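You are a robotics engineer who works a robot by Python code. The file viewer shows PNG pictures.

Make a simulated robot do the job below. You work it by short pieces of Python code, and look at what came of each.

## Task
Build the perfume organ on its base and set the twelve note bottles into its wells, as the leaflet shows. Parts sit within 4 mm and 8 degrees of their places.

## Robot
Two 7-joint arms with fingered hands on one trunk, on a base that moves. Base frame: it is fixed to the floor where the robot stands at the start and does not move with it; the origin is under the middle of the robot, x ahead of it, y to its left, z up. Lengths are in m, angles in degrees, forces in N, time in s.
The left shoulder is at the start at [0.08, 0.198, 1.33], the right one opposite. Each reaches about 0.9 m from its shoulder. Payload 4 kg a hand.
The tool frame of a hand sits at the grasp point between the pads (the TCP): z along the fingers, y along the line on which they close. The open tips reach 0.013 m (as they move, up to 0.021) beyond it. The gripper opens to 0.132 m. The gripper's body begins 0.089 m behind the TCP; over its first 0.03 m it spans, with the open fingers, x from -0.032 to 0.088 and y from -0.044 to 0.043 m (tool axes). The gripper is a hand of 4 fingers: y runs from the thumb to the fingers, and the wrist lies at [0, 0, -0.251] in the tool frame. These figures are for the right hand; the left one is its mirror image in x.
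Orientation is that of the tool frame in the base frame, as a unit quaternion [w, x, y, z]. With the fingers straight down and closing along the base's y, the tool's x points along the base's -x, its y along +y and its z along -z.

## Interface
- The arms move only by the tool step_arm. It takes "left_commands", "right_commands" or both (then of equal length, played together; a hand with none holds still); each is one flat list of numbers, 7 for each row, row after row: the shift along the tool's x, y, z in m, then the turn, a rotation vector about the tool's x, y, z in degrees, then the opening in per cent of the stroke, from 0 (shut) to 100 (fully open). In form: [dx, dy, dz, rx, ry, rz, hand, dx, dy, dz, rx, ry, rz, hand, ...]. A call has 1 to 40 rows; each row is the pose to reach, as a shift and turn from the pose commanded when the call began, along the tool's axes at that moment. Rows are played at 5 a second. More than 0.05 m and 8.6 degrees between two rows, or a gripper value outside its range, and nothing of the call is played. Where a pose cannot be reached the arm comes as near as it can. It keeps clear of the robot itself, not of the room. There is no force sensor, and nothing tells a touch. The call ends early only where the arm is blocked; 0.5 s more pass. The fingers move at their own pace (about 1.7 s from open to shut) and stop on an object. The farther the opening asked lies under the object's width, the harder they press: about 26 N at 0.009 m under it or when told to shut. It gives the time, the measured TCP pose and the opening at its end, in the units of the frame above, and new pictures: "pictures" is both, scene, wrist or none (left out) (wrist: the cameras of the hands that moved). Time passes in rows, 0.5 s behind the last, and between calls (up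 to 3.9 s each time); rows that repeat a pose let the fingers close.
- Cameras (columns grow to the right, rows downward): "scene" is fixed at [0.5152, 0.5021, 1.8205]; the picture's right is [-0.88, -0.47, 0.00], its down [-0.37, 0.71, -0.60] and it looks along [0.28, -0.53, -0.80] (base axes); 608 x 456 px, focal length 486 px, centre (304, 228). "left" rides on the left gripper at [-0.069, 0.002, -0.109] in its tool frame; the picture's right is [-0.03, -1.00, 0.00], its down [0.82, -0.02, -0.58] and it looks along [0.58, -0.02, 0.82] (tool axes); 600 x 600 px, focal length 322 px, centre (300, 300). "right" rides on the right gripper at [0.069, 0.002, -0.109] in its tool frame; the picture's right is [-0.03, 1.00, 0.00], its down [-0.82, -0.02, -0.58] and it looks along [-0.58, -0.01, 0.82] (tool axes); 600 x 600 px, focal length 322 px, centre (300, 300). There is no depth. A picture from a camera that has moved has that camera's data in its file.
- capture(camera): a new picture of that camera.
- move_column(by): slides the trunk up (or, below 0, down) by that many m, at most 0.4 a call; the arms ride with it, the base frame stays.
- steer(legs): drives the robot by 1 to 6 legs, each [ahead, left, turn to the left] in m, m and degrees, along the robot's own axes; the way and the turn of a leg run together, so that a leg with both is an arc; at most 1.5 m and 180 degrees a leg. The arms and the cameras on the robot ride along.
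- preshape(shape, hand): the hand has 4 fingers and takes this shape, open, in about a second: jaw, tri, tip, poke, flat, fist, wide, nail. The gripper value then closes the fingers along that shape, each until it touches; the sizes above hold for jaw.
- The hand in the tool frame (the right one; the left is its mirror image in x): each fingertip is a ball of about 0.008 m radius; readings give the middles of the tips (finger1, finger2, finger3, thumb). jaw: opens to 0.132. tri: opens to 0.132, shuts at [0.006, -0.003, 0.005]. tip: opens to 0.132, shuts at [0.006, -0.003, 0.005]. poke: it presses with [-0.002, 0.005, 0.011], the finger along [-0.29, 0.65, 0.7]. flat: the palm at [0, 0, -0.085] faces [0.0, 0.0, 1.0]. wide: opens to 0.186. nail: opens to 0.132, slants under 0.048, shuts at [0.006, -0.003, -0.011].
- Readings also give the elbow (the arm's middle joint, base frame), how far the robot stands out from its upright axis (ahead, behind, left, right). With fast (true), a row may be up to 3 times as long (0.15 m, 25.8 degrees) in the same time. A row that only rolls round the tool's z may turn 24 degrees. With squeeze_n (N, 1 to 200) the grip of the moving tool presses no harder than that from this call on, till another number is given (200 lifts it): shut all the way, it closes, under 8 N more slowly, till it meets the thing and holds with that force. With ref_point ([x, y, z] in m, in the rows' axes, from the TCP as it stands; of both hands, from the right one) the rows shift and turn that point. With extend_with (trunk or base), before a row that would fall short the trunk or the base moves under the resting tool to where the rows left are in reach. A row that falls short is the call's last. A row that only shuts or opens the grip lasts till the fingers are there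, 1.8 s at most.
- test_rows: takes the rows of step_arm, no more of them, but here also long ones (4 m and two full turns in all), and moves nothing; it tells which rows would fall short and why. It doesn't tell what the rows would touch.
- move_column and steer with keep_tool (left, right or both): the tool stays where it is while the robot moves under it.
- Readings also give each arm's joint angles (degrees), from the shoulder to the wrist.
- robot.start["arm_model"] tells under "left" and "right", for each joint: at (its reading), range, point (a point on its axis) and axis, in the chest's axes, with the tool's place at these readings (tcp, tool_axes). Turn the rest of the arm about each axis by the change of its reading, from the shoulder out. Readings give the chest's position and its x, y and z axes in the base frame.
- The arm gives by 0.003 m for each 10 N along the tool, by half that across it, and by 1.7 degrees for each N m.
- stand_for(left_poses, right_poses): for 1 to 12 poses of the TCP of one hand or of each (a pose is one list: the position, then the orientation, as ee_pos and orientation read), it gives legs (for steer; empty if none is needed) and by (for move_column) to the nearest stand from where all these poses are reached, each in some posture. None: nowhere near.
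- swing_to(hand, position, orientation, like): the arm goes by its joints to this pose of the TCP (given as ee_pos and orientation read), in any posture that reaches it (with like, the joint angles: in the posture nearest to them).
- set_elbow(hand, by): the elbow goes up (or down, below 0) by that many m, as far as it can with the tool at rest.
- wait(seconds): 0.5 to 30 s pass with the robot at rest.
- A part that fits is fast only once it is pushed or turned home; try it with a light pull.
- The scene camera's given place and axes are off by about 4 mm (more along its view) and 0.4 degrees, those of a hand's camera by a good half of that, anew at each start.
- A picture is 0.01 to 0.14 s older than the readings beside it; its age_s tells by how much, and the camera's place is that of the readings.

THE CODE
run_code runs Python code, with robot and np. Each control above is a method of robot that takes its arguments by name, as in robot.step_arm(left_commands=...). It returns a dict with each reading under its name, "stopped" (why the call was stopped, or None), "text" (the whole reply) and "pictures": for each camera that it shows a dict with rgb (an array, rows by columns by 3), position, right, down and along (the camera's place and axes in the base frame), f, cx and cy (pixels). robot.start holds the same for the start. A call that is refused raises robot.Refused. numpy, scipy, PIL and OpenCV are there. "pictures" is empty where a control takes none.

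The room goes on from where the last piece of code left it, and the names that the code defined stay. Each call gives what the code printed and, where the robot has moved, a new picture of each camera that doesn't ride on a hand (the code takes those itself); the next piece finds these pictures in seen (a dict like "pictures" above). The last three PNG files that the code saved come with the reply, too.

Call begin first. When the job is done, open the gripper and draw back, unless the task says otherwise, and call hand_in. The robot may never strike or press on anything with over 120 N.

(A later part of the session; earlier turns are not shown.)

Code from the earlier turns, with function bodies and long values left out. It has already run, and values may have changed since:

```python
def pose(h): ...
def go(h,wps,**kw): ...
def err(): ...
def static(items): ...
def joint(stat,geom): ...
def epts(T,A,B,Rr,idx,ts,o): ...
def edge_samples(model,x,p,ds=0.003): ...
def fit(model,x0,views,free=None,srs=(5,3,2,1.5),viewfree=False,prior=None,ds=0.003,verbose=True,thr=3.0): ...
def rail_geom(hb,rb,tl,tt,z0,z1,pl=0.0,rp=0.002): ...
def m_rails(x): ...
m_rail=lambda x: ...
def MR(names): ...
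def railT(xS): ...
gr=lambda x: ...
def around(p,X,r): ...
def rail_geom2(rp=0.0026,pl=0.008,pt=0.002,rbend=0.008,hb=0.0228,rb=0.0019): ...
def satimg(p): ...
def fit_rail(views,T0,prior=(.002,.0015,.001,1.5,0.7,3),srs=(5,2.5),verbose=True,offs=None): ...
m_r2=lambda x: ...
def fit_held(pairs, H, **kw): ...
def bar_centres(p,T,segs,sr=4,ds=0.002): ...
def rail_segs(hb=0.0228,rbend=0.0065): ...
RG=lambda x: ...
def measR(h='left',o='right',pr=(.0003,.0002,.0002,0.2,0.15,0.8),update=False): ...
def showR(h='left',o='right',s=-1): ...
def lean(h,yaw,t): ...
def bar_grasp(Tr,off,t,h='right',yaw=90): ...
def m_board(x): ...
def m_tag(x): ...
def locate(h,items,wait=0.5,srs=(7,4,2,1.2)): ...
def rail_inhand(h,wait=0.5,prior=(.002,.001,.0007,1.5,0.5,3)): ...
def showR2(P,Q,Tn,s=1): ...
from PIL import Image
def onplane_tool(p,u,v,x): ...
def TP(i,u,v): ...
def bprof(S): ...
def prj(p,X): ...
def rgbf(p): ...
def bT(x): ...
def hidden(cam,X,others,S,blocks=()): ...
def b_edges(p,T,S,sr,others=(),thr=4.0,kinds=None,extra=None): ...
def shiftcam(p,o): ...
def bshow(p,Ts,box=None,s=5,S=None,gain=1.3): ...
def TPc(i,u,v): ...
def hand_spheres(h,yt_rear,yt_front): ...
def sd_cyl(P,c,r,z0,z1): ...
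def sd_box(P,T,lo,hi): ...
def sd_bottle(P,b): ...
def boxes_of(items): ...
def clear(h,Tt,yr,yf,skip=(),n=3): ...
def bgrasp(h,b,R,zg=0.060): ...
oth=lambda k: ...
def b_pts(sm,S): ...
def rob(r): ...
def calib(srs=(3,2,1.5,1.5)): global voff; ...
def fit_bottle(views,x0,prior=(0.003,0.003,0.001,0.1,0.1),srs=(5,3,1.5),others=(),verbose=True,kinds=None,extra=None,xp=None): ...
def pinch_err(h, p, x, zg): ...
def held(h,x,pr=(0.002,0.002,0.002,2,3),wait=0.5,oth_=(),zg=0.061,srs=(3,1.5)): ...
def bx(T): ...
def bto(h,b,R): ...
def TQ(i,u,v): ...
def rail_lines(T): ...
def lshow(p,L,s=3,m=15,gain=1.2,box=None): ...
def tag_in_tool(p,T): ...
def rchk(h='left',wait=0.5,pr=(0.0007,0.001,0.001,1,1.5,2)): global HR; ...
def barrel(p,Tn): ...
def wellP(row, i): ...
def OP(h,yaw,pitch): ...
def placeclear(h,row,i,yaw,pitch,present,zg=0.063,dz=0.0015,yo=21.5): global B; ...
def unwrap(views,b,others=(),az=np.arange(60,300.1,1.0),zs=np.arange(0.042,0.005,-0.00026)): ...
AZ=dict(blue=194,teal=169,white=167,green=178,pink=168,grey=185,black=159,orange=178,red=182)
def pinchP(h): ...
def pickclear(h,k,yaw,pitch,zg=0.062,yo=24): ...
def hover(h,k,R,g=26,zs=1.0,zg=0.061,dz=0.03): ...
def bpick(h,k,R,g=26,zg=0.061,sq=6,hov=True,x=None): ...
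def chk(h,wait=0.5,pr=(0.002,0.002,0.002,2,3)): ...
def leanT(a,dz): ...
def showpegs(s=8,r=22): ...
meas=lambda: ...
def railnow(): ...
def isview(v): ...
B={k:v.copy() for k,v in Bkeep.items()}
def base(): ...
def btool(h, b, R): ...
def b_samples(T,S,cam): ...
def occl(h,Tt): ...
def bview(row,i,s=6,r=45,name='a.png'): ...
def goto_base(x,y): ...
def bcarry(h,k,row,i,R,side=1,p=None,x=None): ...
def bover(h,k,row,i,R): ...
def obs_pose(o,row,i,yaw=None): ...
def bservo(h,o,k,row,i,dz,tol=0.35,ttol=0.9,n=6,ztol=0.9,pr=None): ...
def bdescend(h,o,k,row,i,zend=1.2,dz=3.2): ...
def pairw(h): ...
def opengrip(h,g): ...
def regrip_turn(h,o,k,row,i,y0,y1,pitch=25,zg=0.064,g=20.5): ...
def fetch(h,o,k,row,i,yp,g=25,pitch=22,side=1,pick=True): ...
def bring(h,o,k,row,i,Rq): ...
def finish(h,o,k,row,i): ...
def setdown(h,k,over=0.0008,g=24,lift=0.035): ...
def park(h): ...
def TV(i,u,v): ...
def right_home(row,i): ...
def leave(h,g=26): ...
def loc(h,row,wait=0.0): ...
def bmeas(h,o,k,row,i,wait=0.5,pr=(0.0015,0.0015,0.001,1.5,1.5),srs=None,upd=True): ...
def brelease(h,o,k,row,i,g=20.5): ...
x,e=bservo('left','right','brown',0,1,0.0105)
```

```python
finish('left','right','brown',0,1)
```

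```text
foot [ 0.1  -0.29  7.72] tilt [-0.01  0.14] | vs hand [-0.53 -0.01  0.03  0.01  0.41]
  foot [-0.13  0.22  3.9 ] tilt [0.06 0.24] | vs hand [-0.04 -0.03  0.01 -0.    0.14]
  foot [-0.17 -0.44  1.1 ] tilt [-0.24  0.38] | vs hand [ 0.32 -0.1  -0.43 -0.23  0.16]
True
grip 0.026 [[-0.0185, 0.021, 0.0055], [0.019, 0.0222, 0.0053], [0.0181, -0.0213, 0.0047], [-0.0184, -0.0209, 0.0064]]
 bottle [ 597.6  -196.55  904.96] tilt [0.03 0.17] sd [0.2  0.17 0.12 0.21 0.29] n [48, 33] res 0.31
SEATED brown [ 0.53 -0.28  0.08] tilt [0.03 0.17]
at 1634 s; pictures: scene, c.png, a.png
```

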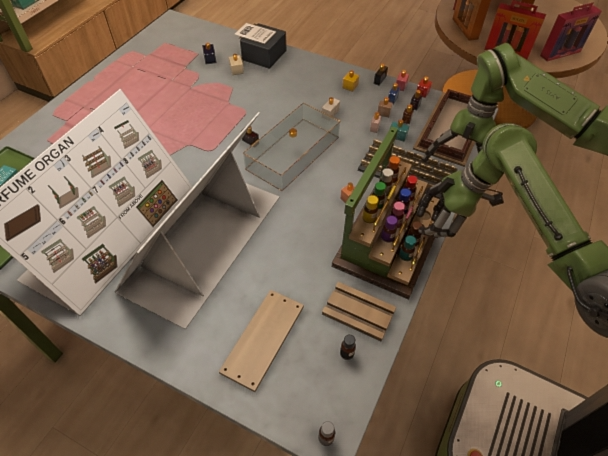

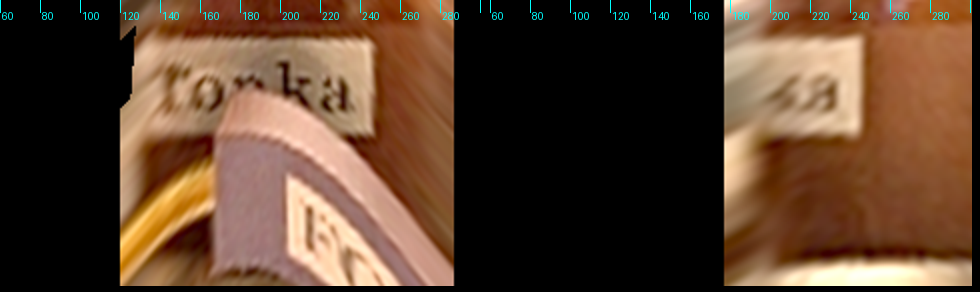

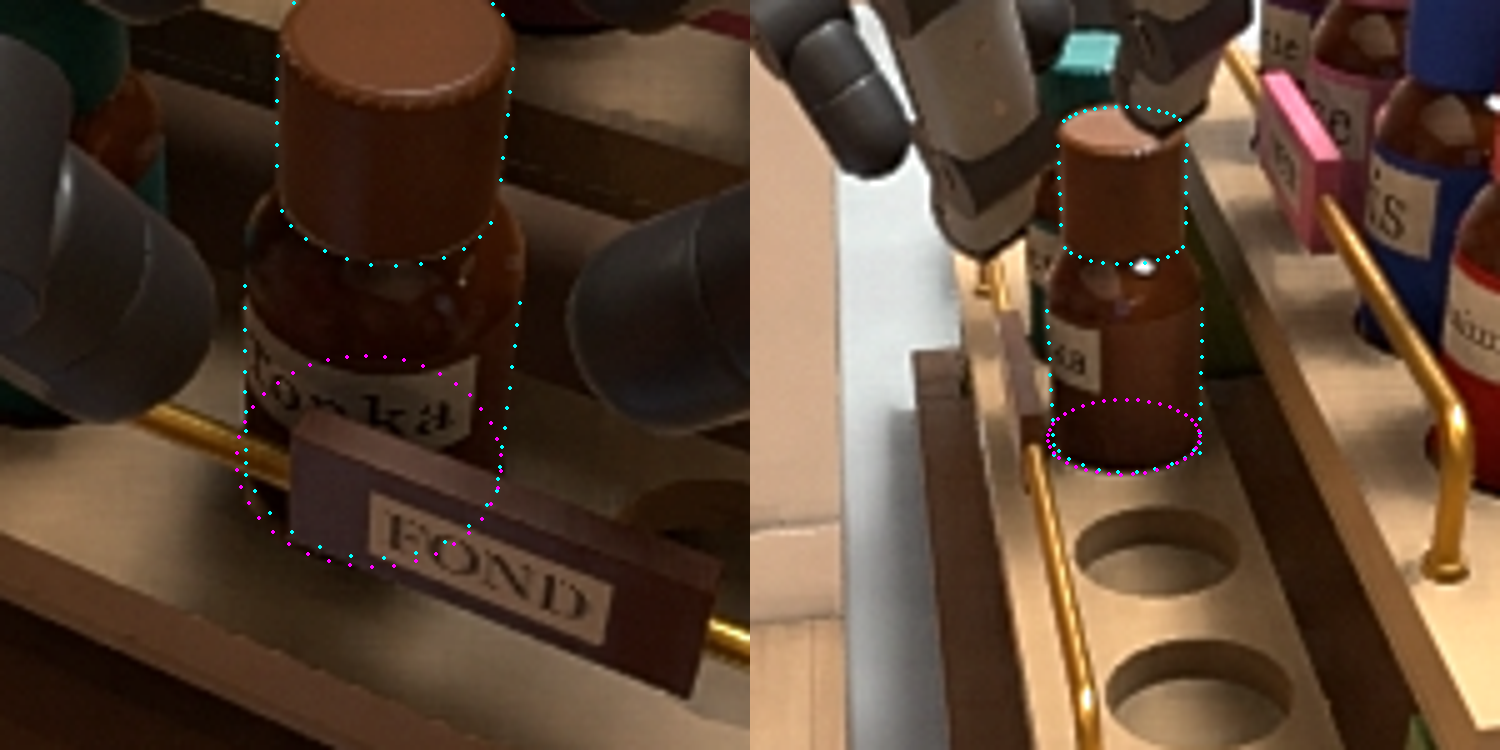

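```python
print(pose('left')[0],pose('right')[0],AZ,{k:np.round(v,4) for k,v in B.items()})
```

```text
[ 0.5759 -0.2069  0.987 ] [ 0.5761 -0.4072  0.982 ] {'blue': 180, 'teal': 169, 'white': 167, 'green': 178, 'pink': 169, 'grey': 186, 'black': 181, 'orange': 178, 'red': 180, 'yellow': 106, 'purple': 158, 'brown': 170} {'blue': array([ 0.6481, -0.2396,  0.9448,  0.    ,  0.    ]), 'teal': array([ 0.5961, -0.1523,  0.9049,  0.    ,  0.    ]), 'white': array([ 0.6974, -0.2382,  0.9848,  0.    ,  0.    ]), 'green': array([ 0.6965, -0.1942,  0.9848,  0.    ,  0.    ]), 'pink': array([ 0.647 , -0.1956,  0.9448,  0.    ,  0.    ]), 'grey': array([0.5843, 0.2688, 0.8603, 0.    , 0.    ]), 'black': array([0.6215, 0.1006, 0.8603, 0.    , 0.    ]), 'orange': array([ 0.6983, -0.2822,  0.9848,  0.    ,  0.    ]), 'red': array([ 0.6492, -0.2836,  0.9448,  0.    ,  0.    ]), 'yellow': array([ 0.6956, -0.1502,  0.9848,  0.    ,  0.    ]), 'purple': array([ 0.646 , -0.1516,  0.9448,  0.    ,  0.    ]), 'brown': array([ 0.5971, -0.1963,  0.9049,  0.    ,  0.    ])}
at 1634 s; pictures: none, as the robot has not moved
```

```python
for yy in (25,19.5):
    Tg=bgrasp('left',B['brown'],OP('left',yy,22),0.063)
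    print(yy,clear('left',Tg,21,21,['brown'],2),clear('left',Tg,17.3,14,['brown'],1))
```

```text
25 [(np.float64(3.8), 'teal'), (np.float64(4.8), 'm_tag')] [(np.float64(4.8), 'tag0')]
19.5 [(np.float64(1.3), 'teal'), (np.float64(4.8), 'tag0')] [(np.float64(3.3), 'teal')]
at 1634 s; pictures: none, as the robot has not moved
```

```python
for yy in (31,29,27,25,23.5,22):
    Tg=bgrasp('left',B['brown'],OP('left',yy,22),0.063)
    print(yy,clear('left',Tg,21,21,['brown'],3),clear('left',Tg,17.3,14,['brown'],2))
```

```text
31 [(np.float64(3.2), 'tag1'), (np.float64(4.0), 'm_tag'), (np.float64(4.8), 'tag0')] [(np.float64(4.8), 'm_tag'), (np.float64(4.8), 'tag0')]
29 [(np.float64(4.4), 'tag1'), (np.float64(4.8), 'tag0'), (np.float64(4.9), 'm_tag')] [(np.float64(4.8), 'm_tag'), (np.float64(4.8), 'tag0')]
27 [(np.float64(4.8), 'teal'), (np.float64(4.8), 'tag0'), (np.float64(4.8), 'm_tag')] [(np.float64(4.8), 'm_tag'), (np.float64(4.8), 'tag0')]
25 [(np.float64(3.8), 'teal'), (np.float64(4.8), 'm_tag'), (np.float64(4.8), 'tag0')] [(np.float64(4.8), 'tag0'), (np.float64(4.8), 'm_tag')]
23.5 [(np.float64(3.1), 'teal'), (np.float64(4.8), 'm_tag'), (np.float64(4.8), 'tag0')] [(np.float64(4.8), 'tag0'), (np.float64(4.9), 'm_tag')]
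22 [(np.float64(2.4), 'teal'), (np.float64(4.8), 'm_tag'), (np.float64(4.8), 'tag0')] [(np.float64(4.3), 'teal'), (np.float64(4.9), 'tag0')]
at 1634 s; pictures: none, as the robot has not moved
```

```python
x=regrip_turn('left','right','brown',0,1,29,23.5,pitch=22,zg=0.063)
bview(0,1,s=5,r=75)
```

```text
left at [ 0.5814 -0.2046  0.9853] err mm [ 0.   0.9 -0.6] deg 0.15 w 0.026
   to 0.02 [ 0.77 -0.76  0.35]
   to 0.012 [-0.57  0.   -7.83]
   to 0.006 [ 0.59  0.17 -7.  ]
   to 0.0 [ 0.16 -0.12 -6.98]
   to 0.0 [-0.46  0.14 -0.7 ]
   to 0.0 [ 0.34 -0.03  0.01]
grip 0.0031 [[-0.0171, 0.0085, 0.0056], [0.0184, 0.0164, 0.006], [0.0181, -0.018, 0.0045], [-0.0179, -0.003, 0.0044]]
  foot [-0.1   0.03  0.83] tilt [-0.6   0.41] | vs hand [-0.75  0.72  0.16 -0.57  0.36]
  foot [ 0.01 -1.01  0.7 ] tilt [-1.37  0.58] | vs hand [ 0.02 -0.74  0.04 -0.71  0.02]
  foot [-0.   -0.21 -0.2 ] tilt [-1.61  0.71] | vs hand [-0.13 -0.16 -0.04 -0.13  0.13]
grip 0.0271 [[-0.0178, 0.0202, 0.0048], [0.0179, 0.0218, 0.0045], [0.0182, -0.0218, 0.0046], [-0.018, -0.0207, 0.0042]]
   pinch was off centre by -1.1
 bottle [ 597.16 -196.36  905.16] tilt [-0.49 -0.2 ] sd [0.21 0.2  0.1  0.22 0.27] n [51, 34] res 0.27
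SEATED brown [ 0.1  -0.09  0.27] tilt [-0.49 -0.2 ]
at 1653 s; pictures: scene, c.png, a.png
```

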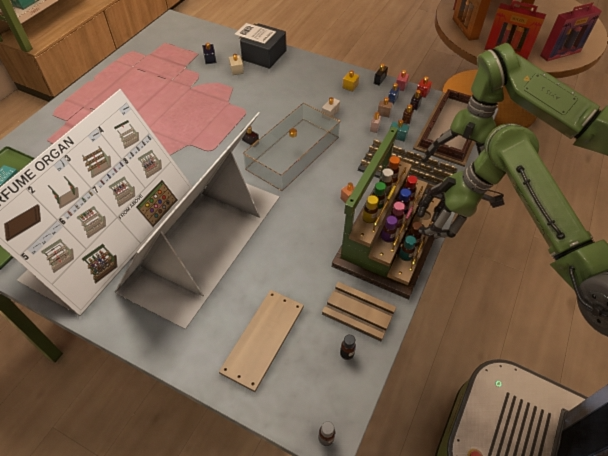

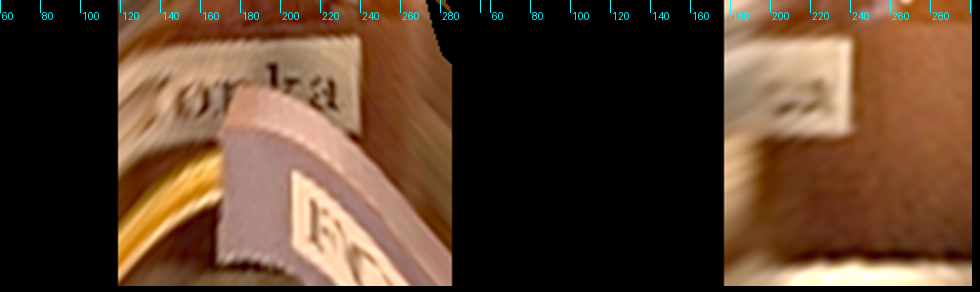

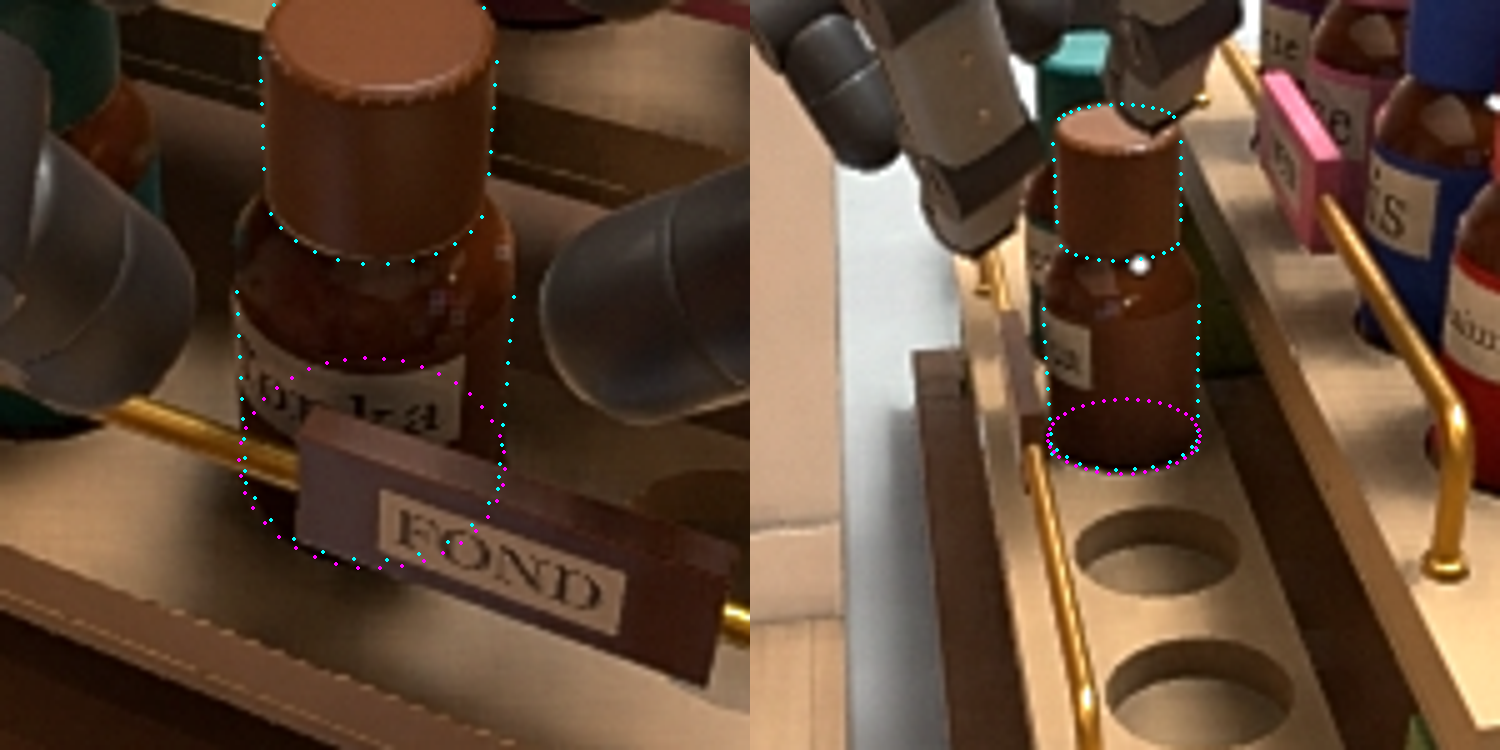

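```python
leave('left'); go('left',[((0.565,-0.02,1.03),OP('left',12,22),26)])
Rp=OP('left',25+AZ['grey']-181.3,22)
p,x=hover('left','grey',Rp,25,zg=0.063)
print(x)
unwrap([p],x).save('c.png'); Image.fromarray(p['rgb']).save('a.png')
```

```text
left at [ 0.5396 -0.206   1.0507] err mm [-1.1 -0.5  0.7] deg 0.16 w 0.0341
left at [ 0.565  -0.0191  1.0289] err mm [ 0.   0.9 -1.1] deg 0.25 w 0.0342
clearance [(41.5, 'table'), (96.3, 'black'), (41.5, 'table')]
left at [0.5681 0.2599 0.9507] err mm [-0.   0.3 -0.5] deg 0.32 w 0.0331
 bottle [584.39 269.86 859.25] tilt [-0.08 -0.02] sd [0.15 0.09 0.17 0.08 0.09] n [70] res 0.19
[ 0.5844  0.2699  0.8593 -0.0751 -0.0176]
at 1659 s; pictures: scene, c.png, a.png
```

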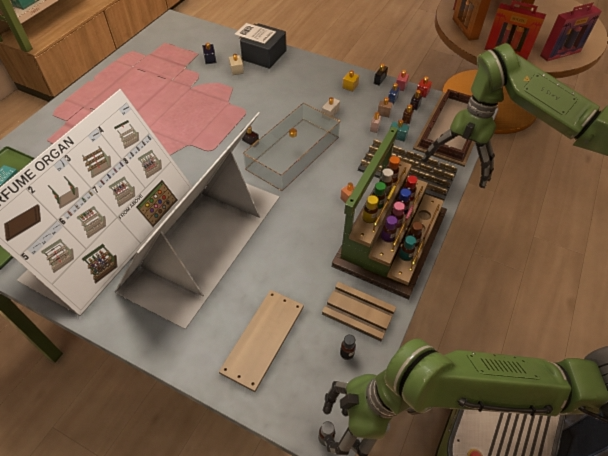

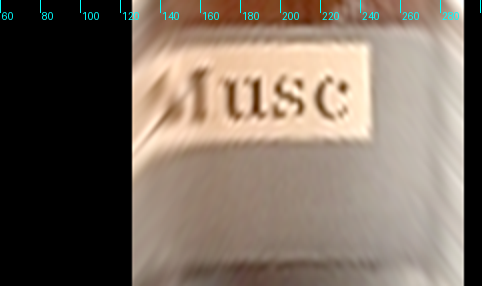

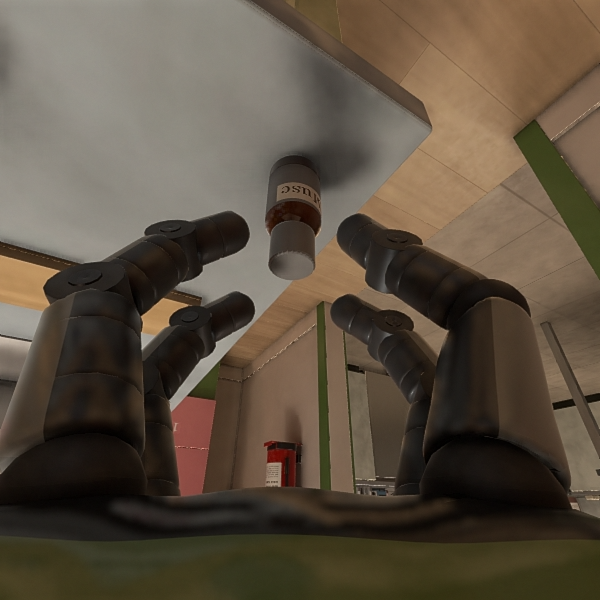

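```python
AZ['grey']=185.5
for i in (2,3):
  for yy in (29,27,25,22):
    Tg=bgrasp('left',np.r_[wellP(0,i),0,0],OP('left',yy,22),0.063)
    print(i,yy,clear('left',Tg,21,21,['grey'],2),clear('left',Tg,17.3,14,['grey'],1))
```

```text
2 29 [(np.float64(5.8), 'brown'), (np.float64(6.7), 'bar1')] [(np.float64(7.3), 'brown')]
2 27 [(np.float64(4.8), 'brown'), (np.float64(7.8), 'bar1')] [(np.float64(6.5), 'brown')]
2 25 [(np.float64(3.8), 'brown'), (np.float64(8.8), 'bar1')] [(np.float64(5.6), 'brown')]
2 22 [(np.float64(2.4), 'brown'), (np.float64(10.2), 'bar0')] [(np.float64(4.3), 'brown')]
3 29 [(np.float64(6.8), 'bar1'), (np.float64(6.8), 'leg1')] [(np.float64(8.5), 'bar1')]
3 27 [(np.float64(7.9), 'bar1'), (np.float64(7.9), 'leg1')] [(np.float64(9.5), 'bar1')]
3 25 [(np.float64(9.0), 'bar1'), (np.float64(9.0), 'leg1')] [(np.float64(10.2), 'bar0')]
3 22 [(np.float64(10.2), 'bar0'), (np.float64(10.2), 'leg0')] [(np.float64(10.4), 'bar0')]
at 1659 s; pictures: none, as the robot has not moved
```

```python
Rp=OP('left',26+AZ['grey']-181.3,22); Rq=OP('left',26,22)
p,x=bpick('left','grey',Rp,zg=0.063,g=25,hov=False,x=x)
p,x=bcarry('left','grey',0,2,Rq,side=1,p=p,x=x)
x,e=bring('left','right','grey',0,2,Rq)
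```

```text
left at [0.5687 0.261  0.9213] err mm [ 0.4  0.5 -0.8] deg 0.32 w 0.0331
   centring [ 0.31 -1.14 -0.98]
   centring [-0.75 -0.24  0.19]
   centring [ 0.53 -0.17 -0.39]
   centring [ 0.45 -0.21 -0.29]
grip 0.0021 [[-0.0176, 0.0074, 0.005], [0.0182, 0.0167, 0.0045], [0.0184, -0.0167, 0.0048], [-0.0185, -0.0035, 0.0051]]
 bottle [585.57 270.09 865.78] tilt [ 0.03 -0.69] sd [0.23 0.29 0.19 0.32 0.26] n [34] res 0.13
   pinch err [-0.02  0.35 -0.17] tips [  7.4  16.7 -16.7  -3.5]
left at [0.5681 0.2605 0.9528] err mm [-0.6  1.6 -0.6] deg 0.11 w 0.0021
 bottle [584.38 270.01 891.98] tilt [-0.47 -0.69] sd [0.23 0.34 0.18 0.37 0.26] n [37] res 0.12
   pinch err [ 0.05  0.49 -0.25] tips [  7.4  16.7 -16.7  -3.5]
left at [ 0.5358 -0.0451  1.0191] err mm [ 0.3 -1.8  1.2] deg 0.44 w 0.0021
 bottle [554.47 -34.95 957.07] tilt [-0.51 -0.57] sd [0.25 0.29 0.15 0.31 0.28] n [35] res 0.12
   pinch err [ 0.35  0.62 -0.61] tips [  7.4  16.7 -16.7  -3.5]
right at [ 0.5773 -0.4273  0.9801] err mm [-0.8  1.9  0.2] deg 0.38 w 0.1314
[(np.float64(58.7), 'brown'), (np.float64(28.2), 'blue'), (np.float64(24.6), 'red'), (np.float64(6.9), 'brown')] [(np.float64(5.1), 'brown'), (np.float64(9.2), 'bar1')]
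left at [ 0.581  -0.2488  1.0002] err mm [ 1.  -0.2 -0.7] deg 0.11 w 0.0021
  foot [-0.2   0.32 35.1 ] tilt [ 0.49 -1.61] | vs hand [-0.59  0.11  0.93  0.63 -0.78]
  foot [-0.44  0.5  35.14] tilt [ 0.53 -1.54] | vs hand [-0.1   0.06 -0.01  0.04  0.08]
  foot [-0.42  0.5  35.17] tilt [ 0.53 -1.51] | vs hand [ 0.02  0.01 -0.04  0.    0.03]
  foot [ 0.12  0.25 17.55] tilt [ 0.05 -0.04] | vs hand [ 0.01 -0.06 -0.05 -0.01  0.02]
  foot [ 0.1   0.22 17.54] tilt [ 0.04 -0.  ] | vs hand [ 0.   -0.02 -0.02 -0.01  0.04]
  foot [-0.38 -0.29 10.95] tilt [ 0.09 -0.1 ] | vs hand [-0.25 -0.01  0.07 -0.04  0.08]
  foot [-0.13  0.5   9.77] tilt [0.03 0.01] | vs hand [ 0.18  0.09 -0.18 -0.    0.09]
  foot [ 0.27 -0.32 10.71] tilt [-0.03  0.22] | vs hand [-0.06 -0.06 -0.05 -0.03  0.1 ]
  foot [ 0.18 -0.38 10.76] tilt [-0.07  0.26] | vs hand [-0.09 -0.04  0.06 -0.03  0.04]
  foot [-0.48 -0.07  9.71] tilt [-0.02  0.22] | vs hand [ 0.06  0.09 -0.08 -0.    0.06]
  foot [ 0.19 -0.33 10.69] tilt [-0.03  0.18] | vs hand [-0.07 -0.09  0.05 -0.03  0.01]
at 1687 s; pictures: scene, a.png
```

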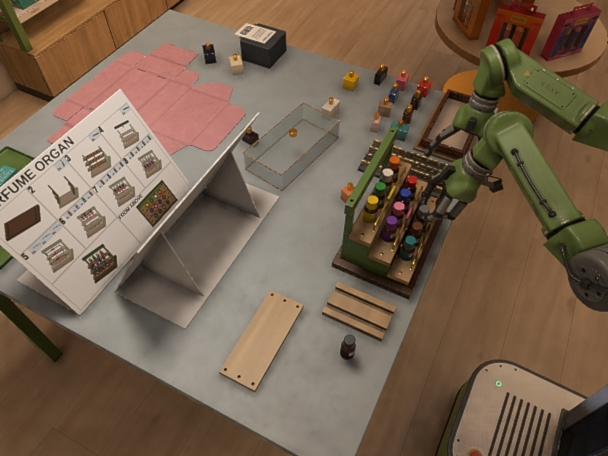

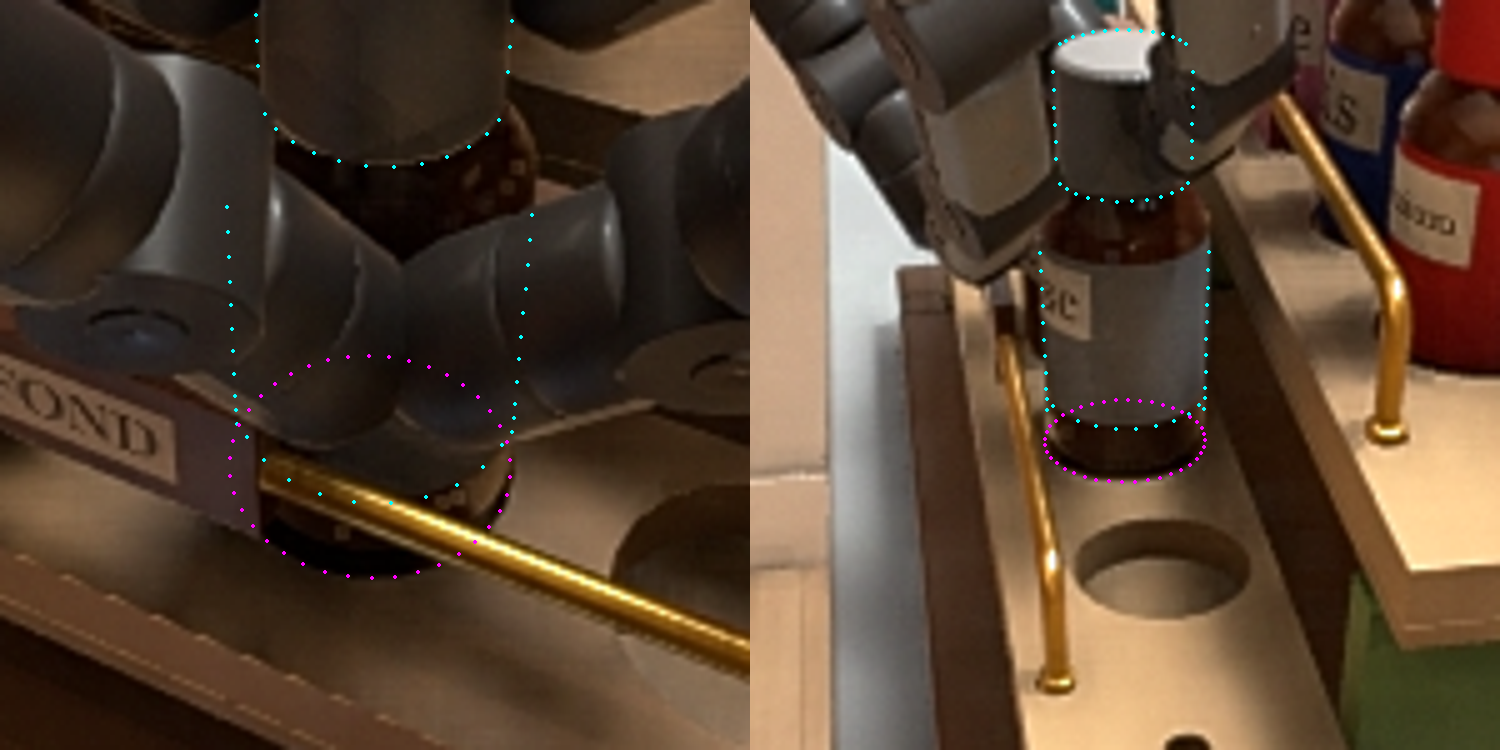

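```python
finish('left','right','grey',0,2)
```

```text
foot [-0.31  0.36  7.3 ] tilt [-0.15  0.44] | vs hand [-0.18 -0.09 -0.02 -0.08  0.24]
  foot [0.28 0.76 4.42] tilt [-0.01  0.31] | vs hand [ 0.26  0.18 -0.11  0.11 -0.09]
  foot [-0.86 -0.83  0.62] tilt [-0.31  1.48] | vs hand [-0.79 -0.26 -0.27 -0.28  1.09]
True
grip 0.0286 [[-0.018, 0.0223, 0.0042], [0.018, 0.0219, 0.0051], [0.0173, -0.0219, 0.0057], [-0.0177, -0.0211, 0.0051]]
 bottle [ 598.42 -241.11  905.16] tilt [-0.38  0.02] sd [0.15 0.14 0.11 0.17 0.22] n [51, 33] res 0.20
SEATED grey [ 0.41 -0.85  0.28] tilt [-0.38  0.02]
at 1695 s; pictures: scene, c.png, a.png
```

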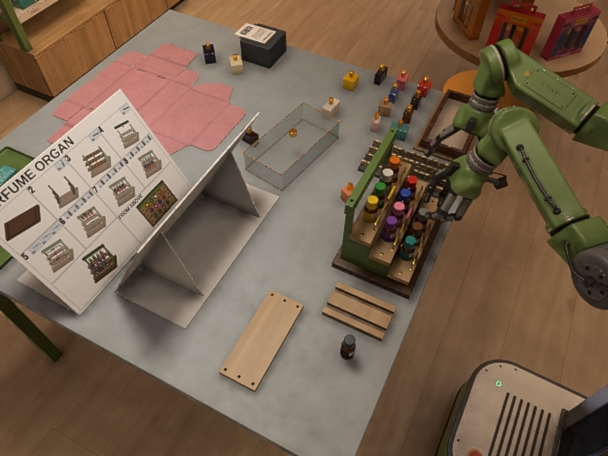

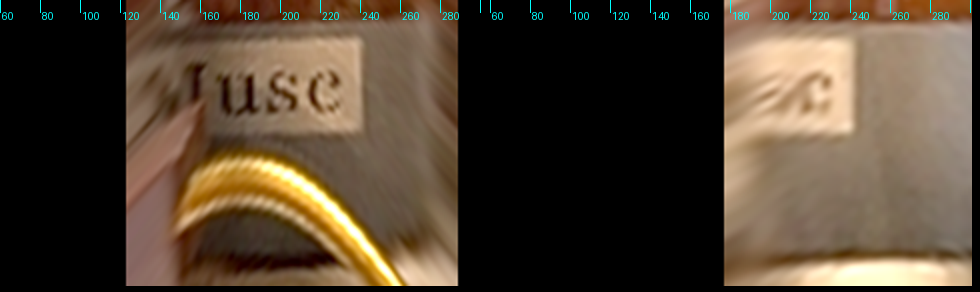

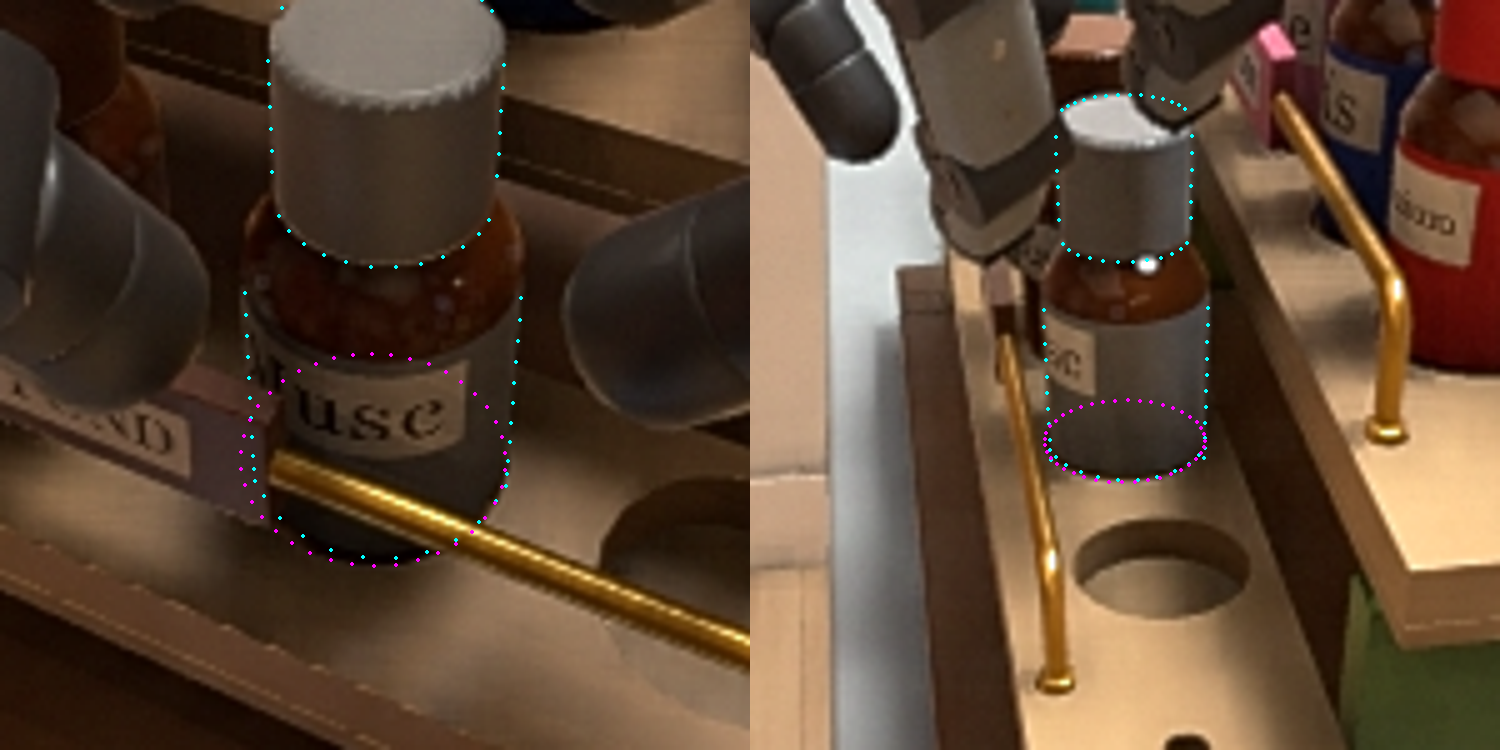

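```python
leave('left'); go('left',[((0.565,-0.02,1.03),OP('left',12,22),26)])
Rp=OP('left',25+AZ['black']-181.3,22)
p,x=hover('left','black',Rp,25,zg=0.063)
print(x)
unwrap([p],x).save('c.png'); Image.fromarray(p['rgb']).save('a.png')
```

```text
left at [ 0.541  -0.2514  1.0503] err mm [-0.9  0.5  0.3] deg 0.32 w 0.0355
left at [ 0.5651 -0.0201  1.0312] err mm [ 0.1 -0.1  1.2] deg 0.40 w 0.0355
clearance [(29.6, 'holder'), (41.5, 'table'), (35.1, 'holder')]
left at [0.6064 0.0943 0.9506] err mm [ 1.8  1.5 -0.6] deg 0.18 w 0.0326
 bottle [620.57 101.78 859.51] tilt [0.05 0.07] sd [0.14 0.08 0.17 0.07 0.09] n [70] res 0.17
[0.6206 0.1018 0.8595 0.0531 0.0681]
at 1700 s; pictures: scene, c.png, a.png
```

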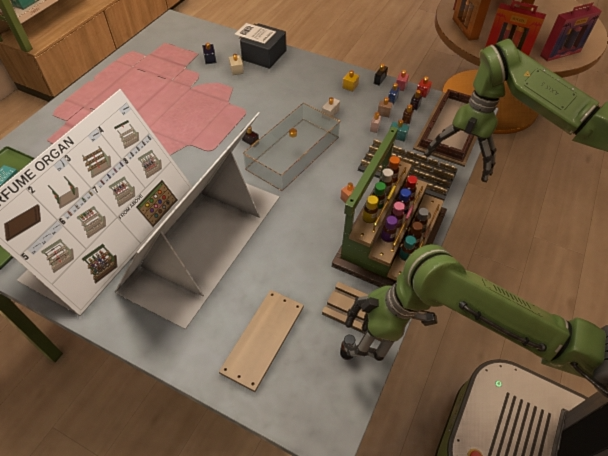

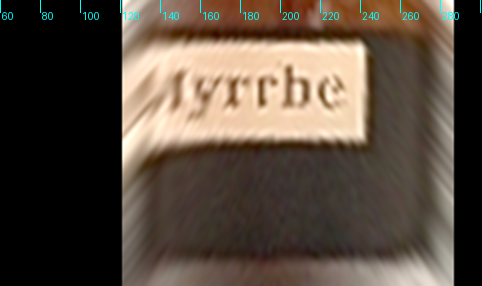

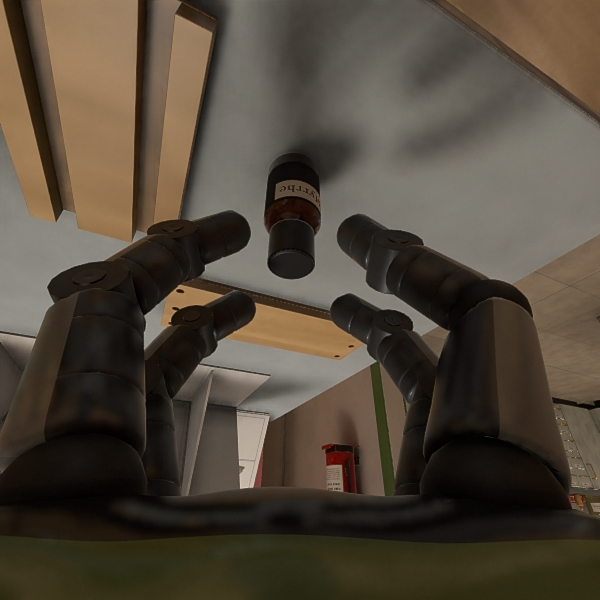

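```python
AZ['black']=183
Rp=OP('left',26+AZ['black']-181.3,22); Rq=OP('left',26,22)
p,x=bpick('left','black',Rp,zg=0.063,g=25,hov=False,x=x)
p,x=bcarry('left','black',0,3,Rq,side=1,p=p,x=x)
x,e=bring('left','right','black',0,3,Rq)
```

```text
left at [0.6033 0.0926 0.9218] err mm [-0.8 -0.6 -0.6] deg 0.45 w 0.0326
   centring [ 1.3  -1.22 -1.24]
   centring [-0.02 -0.32 -0.13]
grip 0.006 [[-0.0182, 0.0046, 0.0036], [0.0175, 0.0165, 0.0045], [0.0179, -0.0181, 0.0048], [-0.0175, -0.0067, 0.0054]]
 bottle [620.11 102.16 866.83] tilt [-0.08 -0.54] sd [0.19 0.2  0.2  0.23 0.24] n [37] res 0.24
   pinch err [-1.61  0.51  0.42] tips [  4.6  16.5 -18.1  -6.7]
left at [0.6042 0.0929 0.952 ] err mm [-1.6  2.5 -0.1] deg 0.00 w 0.006
 bottle [619.66 102.15 891.35] tilt [-0.3  -0.86] sd [0.17 0.19 0.15 0.22 0.22] n [37] res 0.12
   pinch err [-1.51  0.81  0.07] tips [  4.6  16.5 -18.1  -6.7]
left at [ 0.5396 -0.0428  1.0196] err mm [1.3 0.4 2.2] deg 0.29 w 0.006
 bottle [554.65 -32.78 957.43] tilt [-0.67 -0.57] sd [0.19 0.2  0.15 0.22 0.22] n [37] res 0.14
   pinch err [-1.54  0.84 -0.02] tips [  4.6  16.5 -18.1  -6.7]
right at [ 0.5809 -0.4715  0.9793] err mm [ 1.8  1.7 -0.6] deg 0.35 w 0.1314
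[(np.float64(57.1), 'grey'), (np.float64(26.5), 'red'), (np.float64(24.2), 'bar1'), (np.float64(5.7), 'grey')] [(np.float64(3.8), 'grey'), (np.float64(7.5), 'bar1')]
left at [ 0.5819 -0.2937  0.999 ] err mm [-0.9 -1.2 -1.4] deg 0.28 w 0.006
  foot [-1.38 -1.12 33.77] tilt [ 0.15 -1.24] | vs hand [-0.55  0.37  0.4   0.64 -0.61]
  foot [-1.49 -1.53 34.57] tilt [-0.03 -2.08] | vs hand [ 0.1  -0.49  0.61 -0.19 -0.84]
  foot [-1.43 -1.52 34.45] tilt [-0.03 -2.13] | vs hand [ 0.04  0.   -0.01 -0.   -0.04]
  foot [ 0.33  0.13 17.42] tilt [ 0.03 -0.37] | vs hand [-0.28 -0.2   0.59  0.04 -0.07]
  foot [ 0.27  0.12 17.45] tilt [ 0.08 -0.42] | vs hand [-0.02 -0.01  0.07  0.04 -0.06]
  foot [ 0.19 -0.42 11.94] tilt [ 0.08 -0.55] | vs hand [-0.13 -0.27  0.5   0.03 -0.09]
  foot [-0.68  0.4  11.41] tilt [-0.07 -0.15] | vs hand [-0.01  0.15 -0.2   0.04 -0.02]
  foot [0.03 0.34 9.93] tilt [ 0.   -0.18] | vs hand [ 0.31  0.2  -0.33  0.01 -0.03]
at 1737 s; pictures: scene, a.png
```

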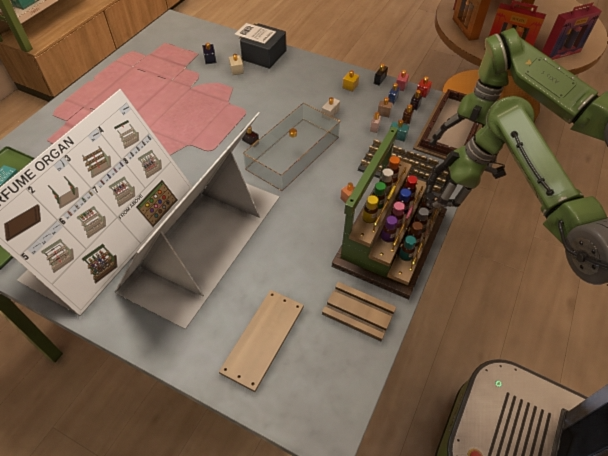

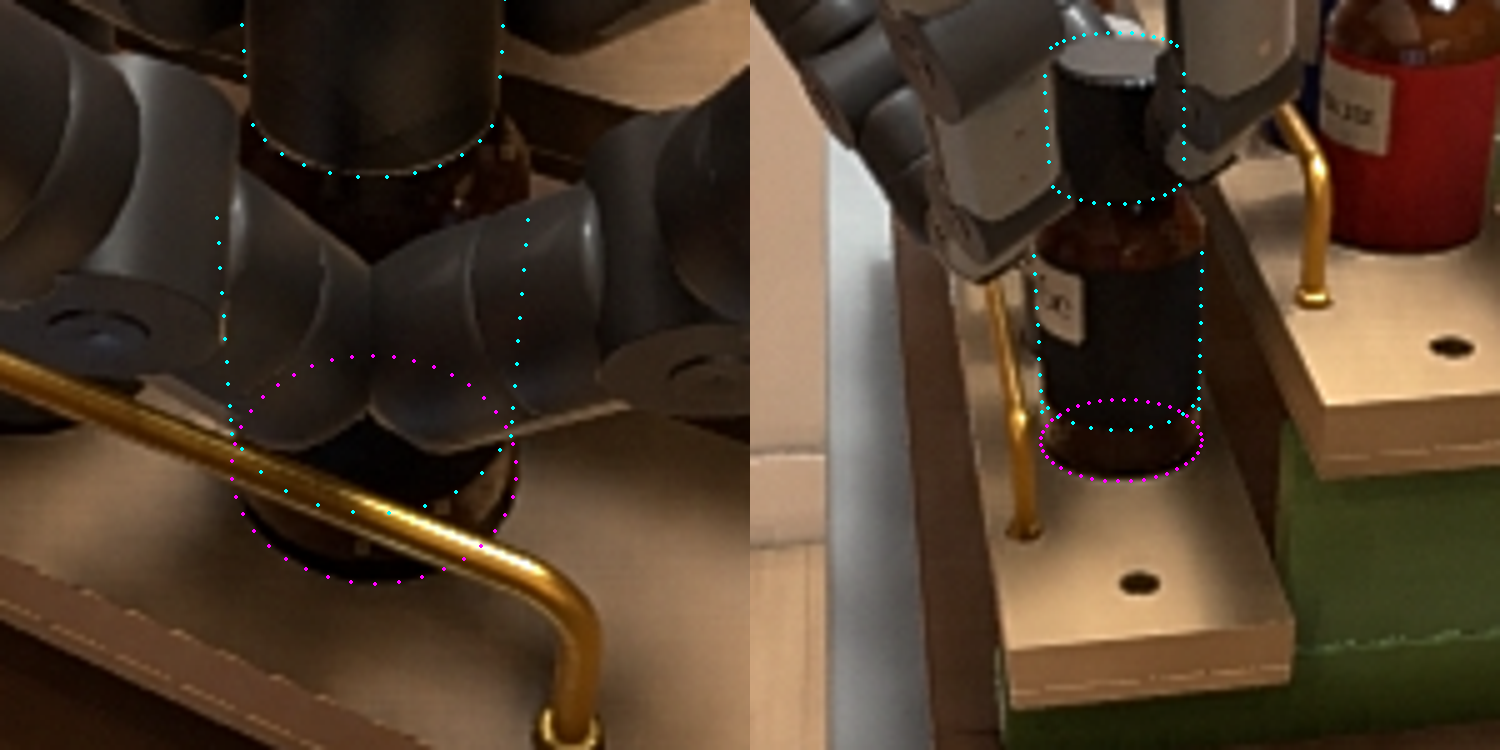

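```python
finish('left','right','black',0,3)
```

```text
foot [-0.24  0.59  6.03] tilt [0.06 0.53] | vs hand [-0.21  0.27 -0.53  0.08  0.6 ]
  foot [0.19 0.5  2.42] tilt [-0.1   0.58] | vs hand [ 0.25  0.09 -0.27 -0.06  0.08]
  foot [0.11 0.65 0.51] tilt [-0.11  1.42] | vs hand [-0.19  0.13 -0.68 -0.07  0.89]
True
grip 0.0271 [[-0.0178, 0.0205, 0.0046], [0.0177, 0.022, 0.0045], [0.0175, -0.0222, 0.0054], [-0.0175, -0.0223, 0.0052]]
   pinch was off centre by -1.3
 bottle [ 599.74 -284.26  904.86] tilt [-0.29  0.19] sd [0.18 0.15 0.13 0.2  0.26] n [53, 31] res 0.33
SEATED black [ 0.79 -0.01 -0.02] tilt [-0.29  0.19]
at 1751 s; pictures: scene, c.png, a.png
```

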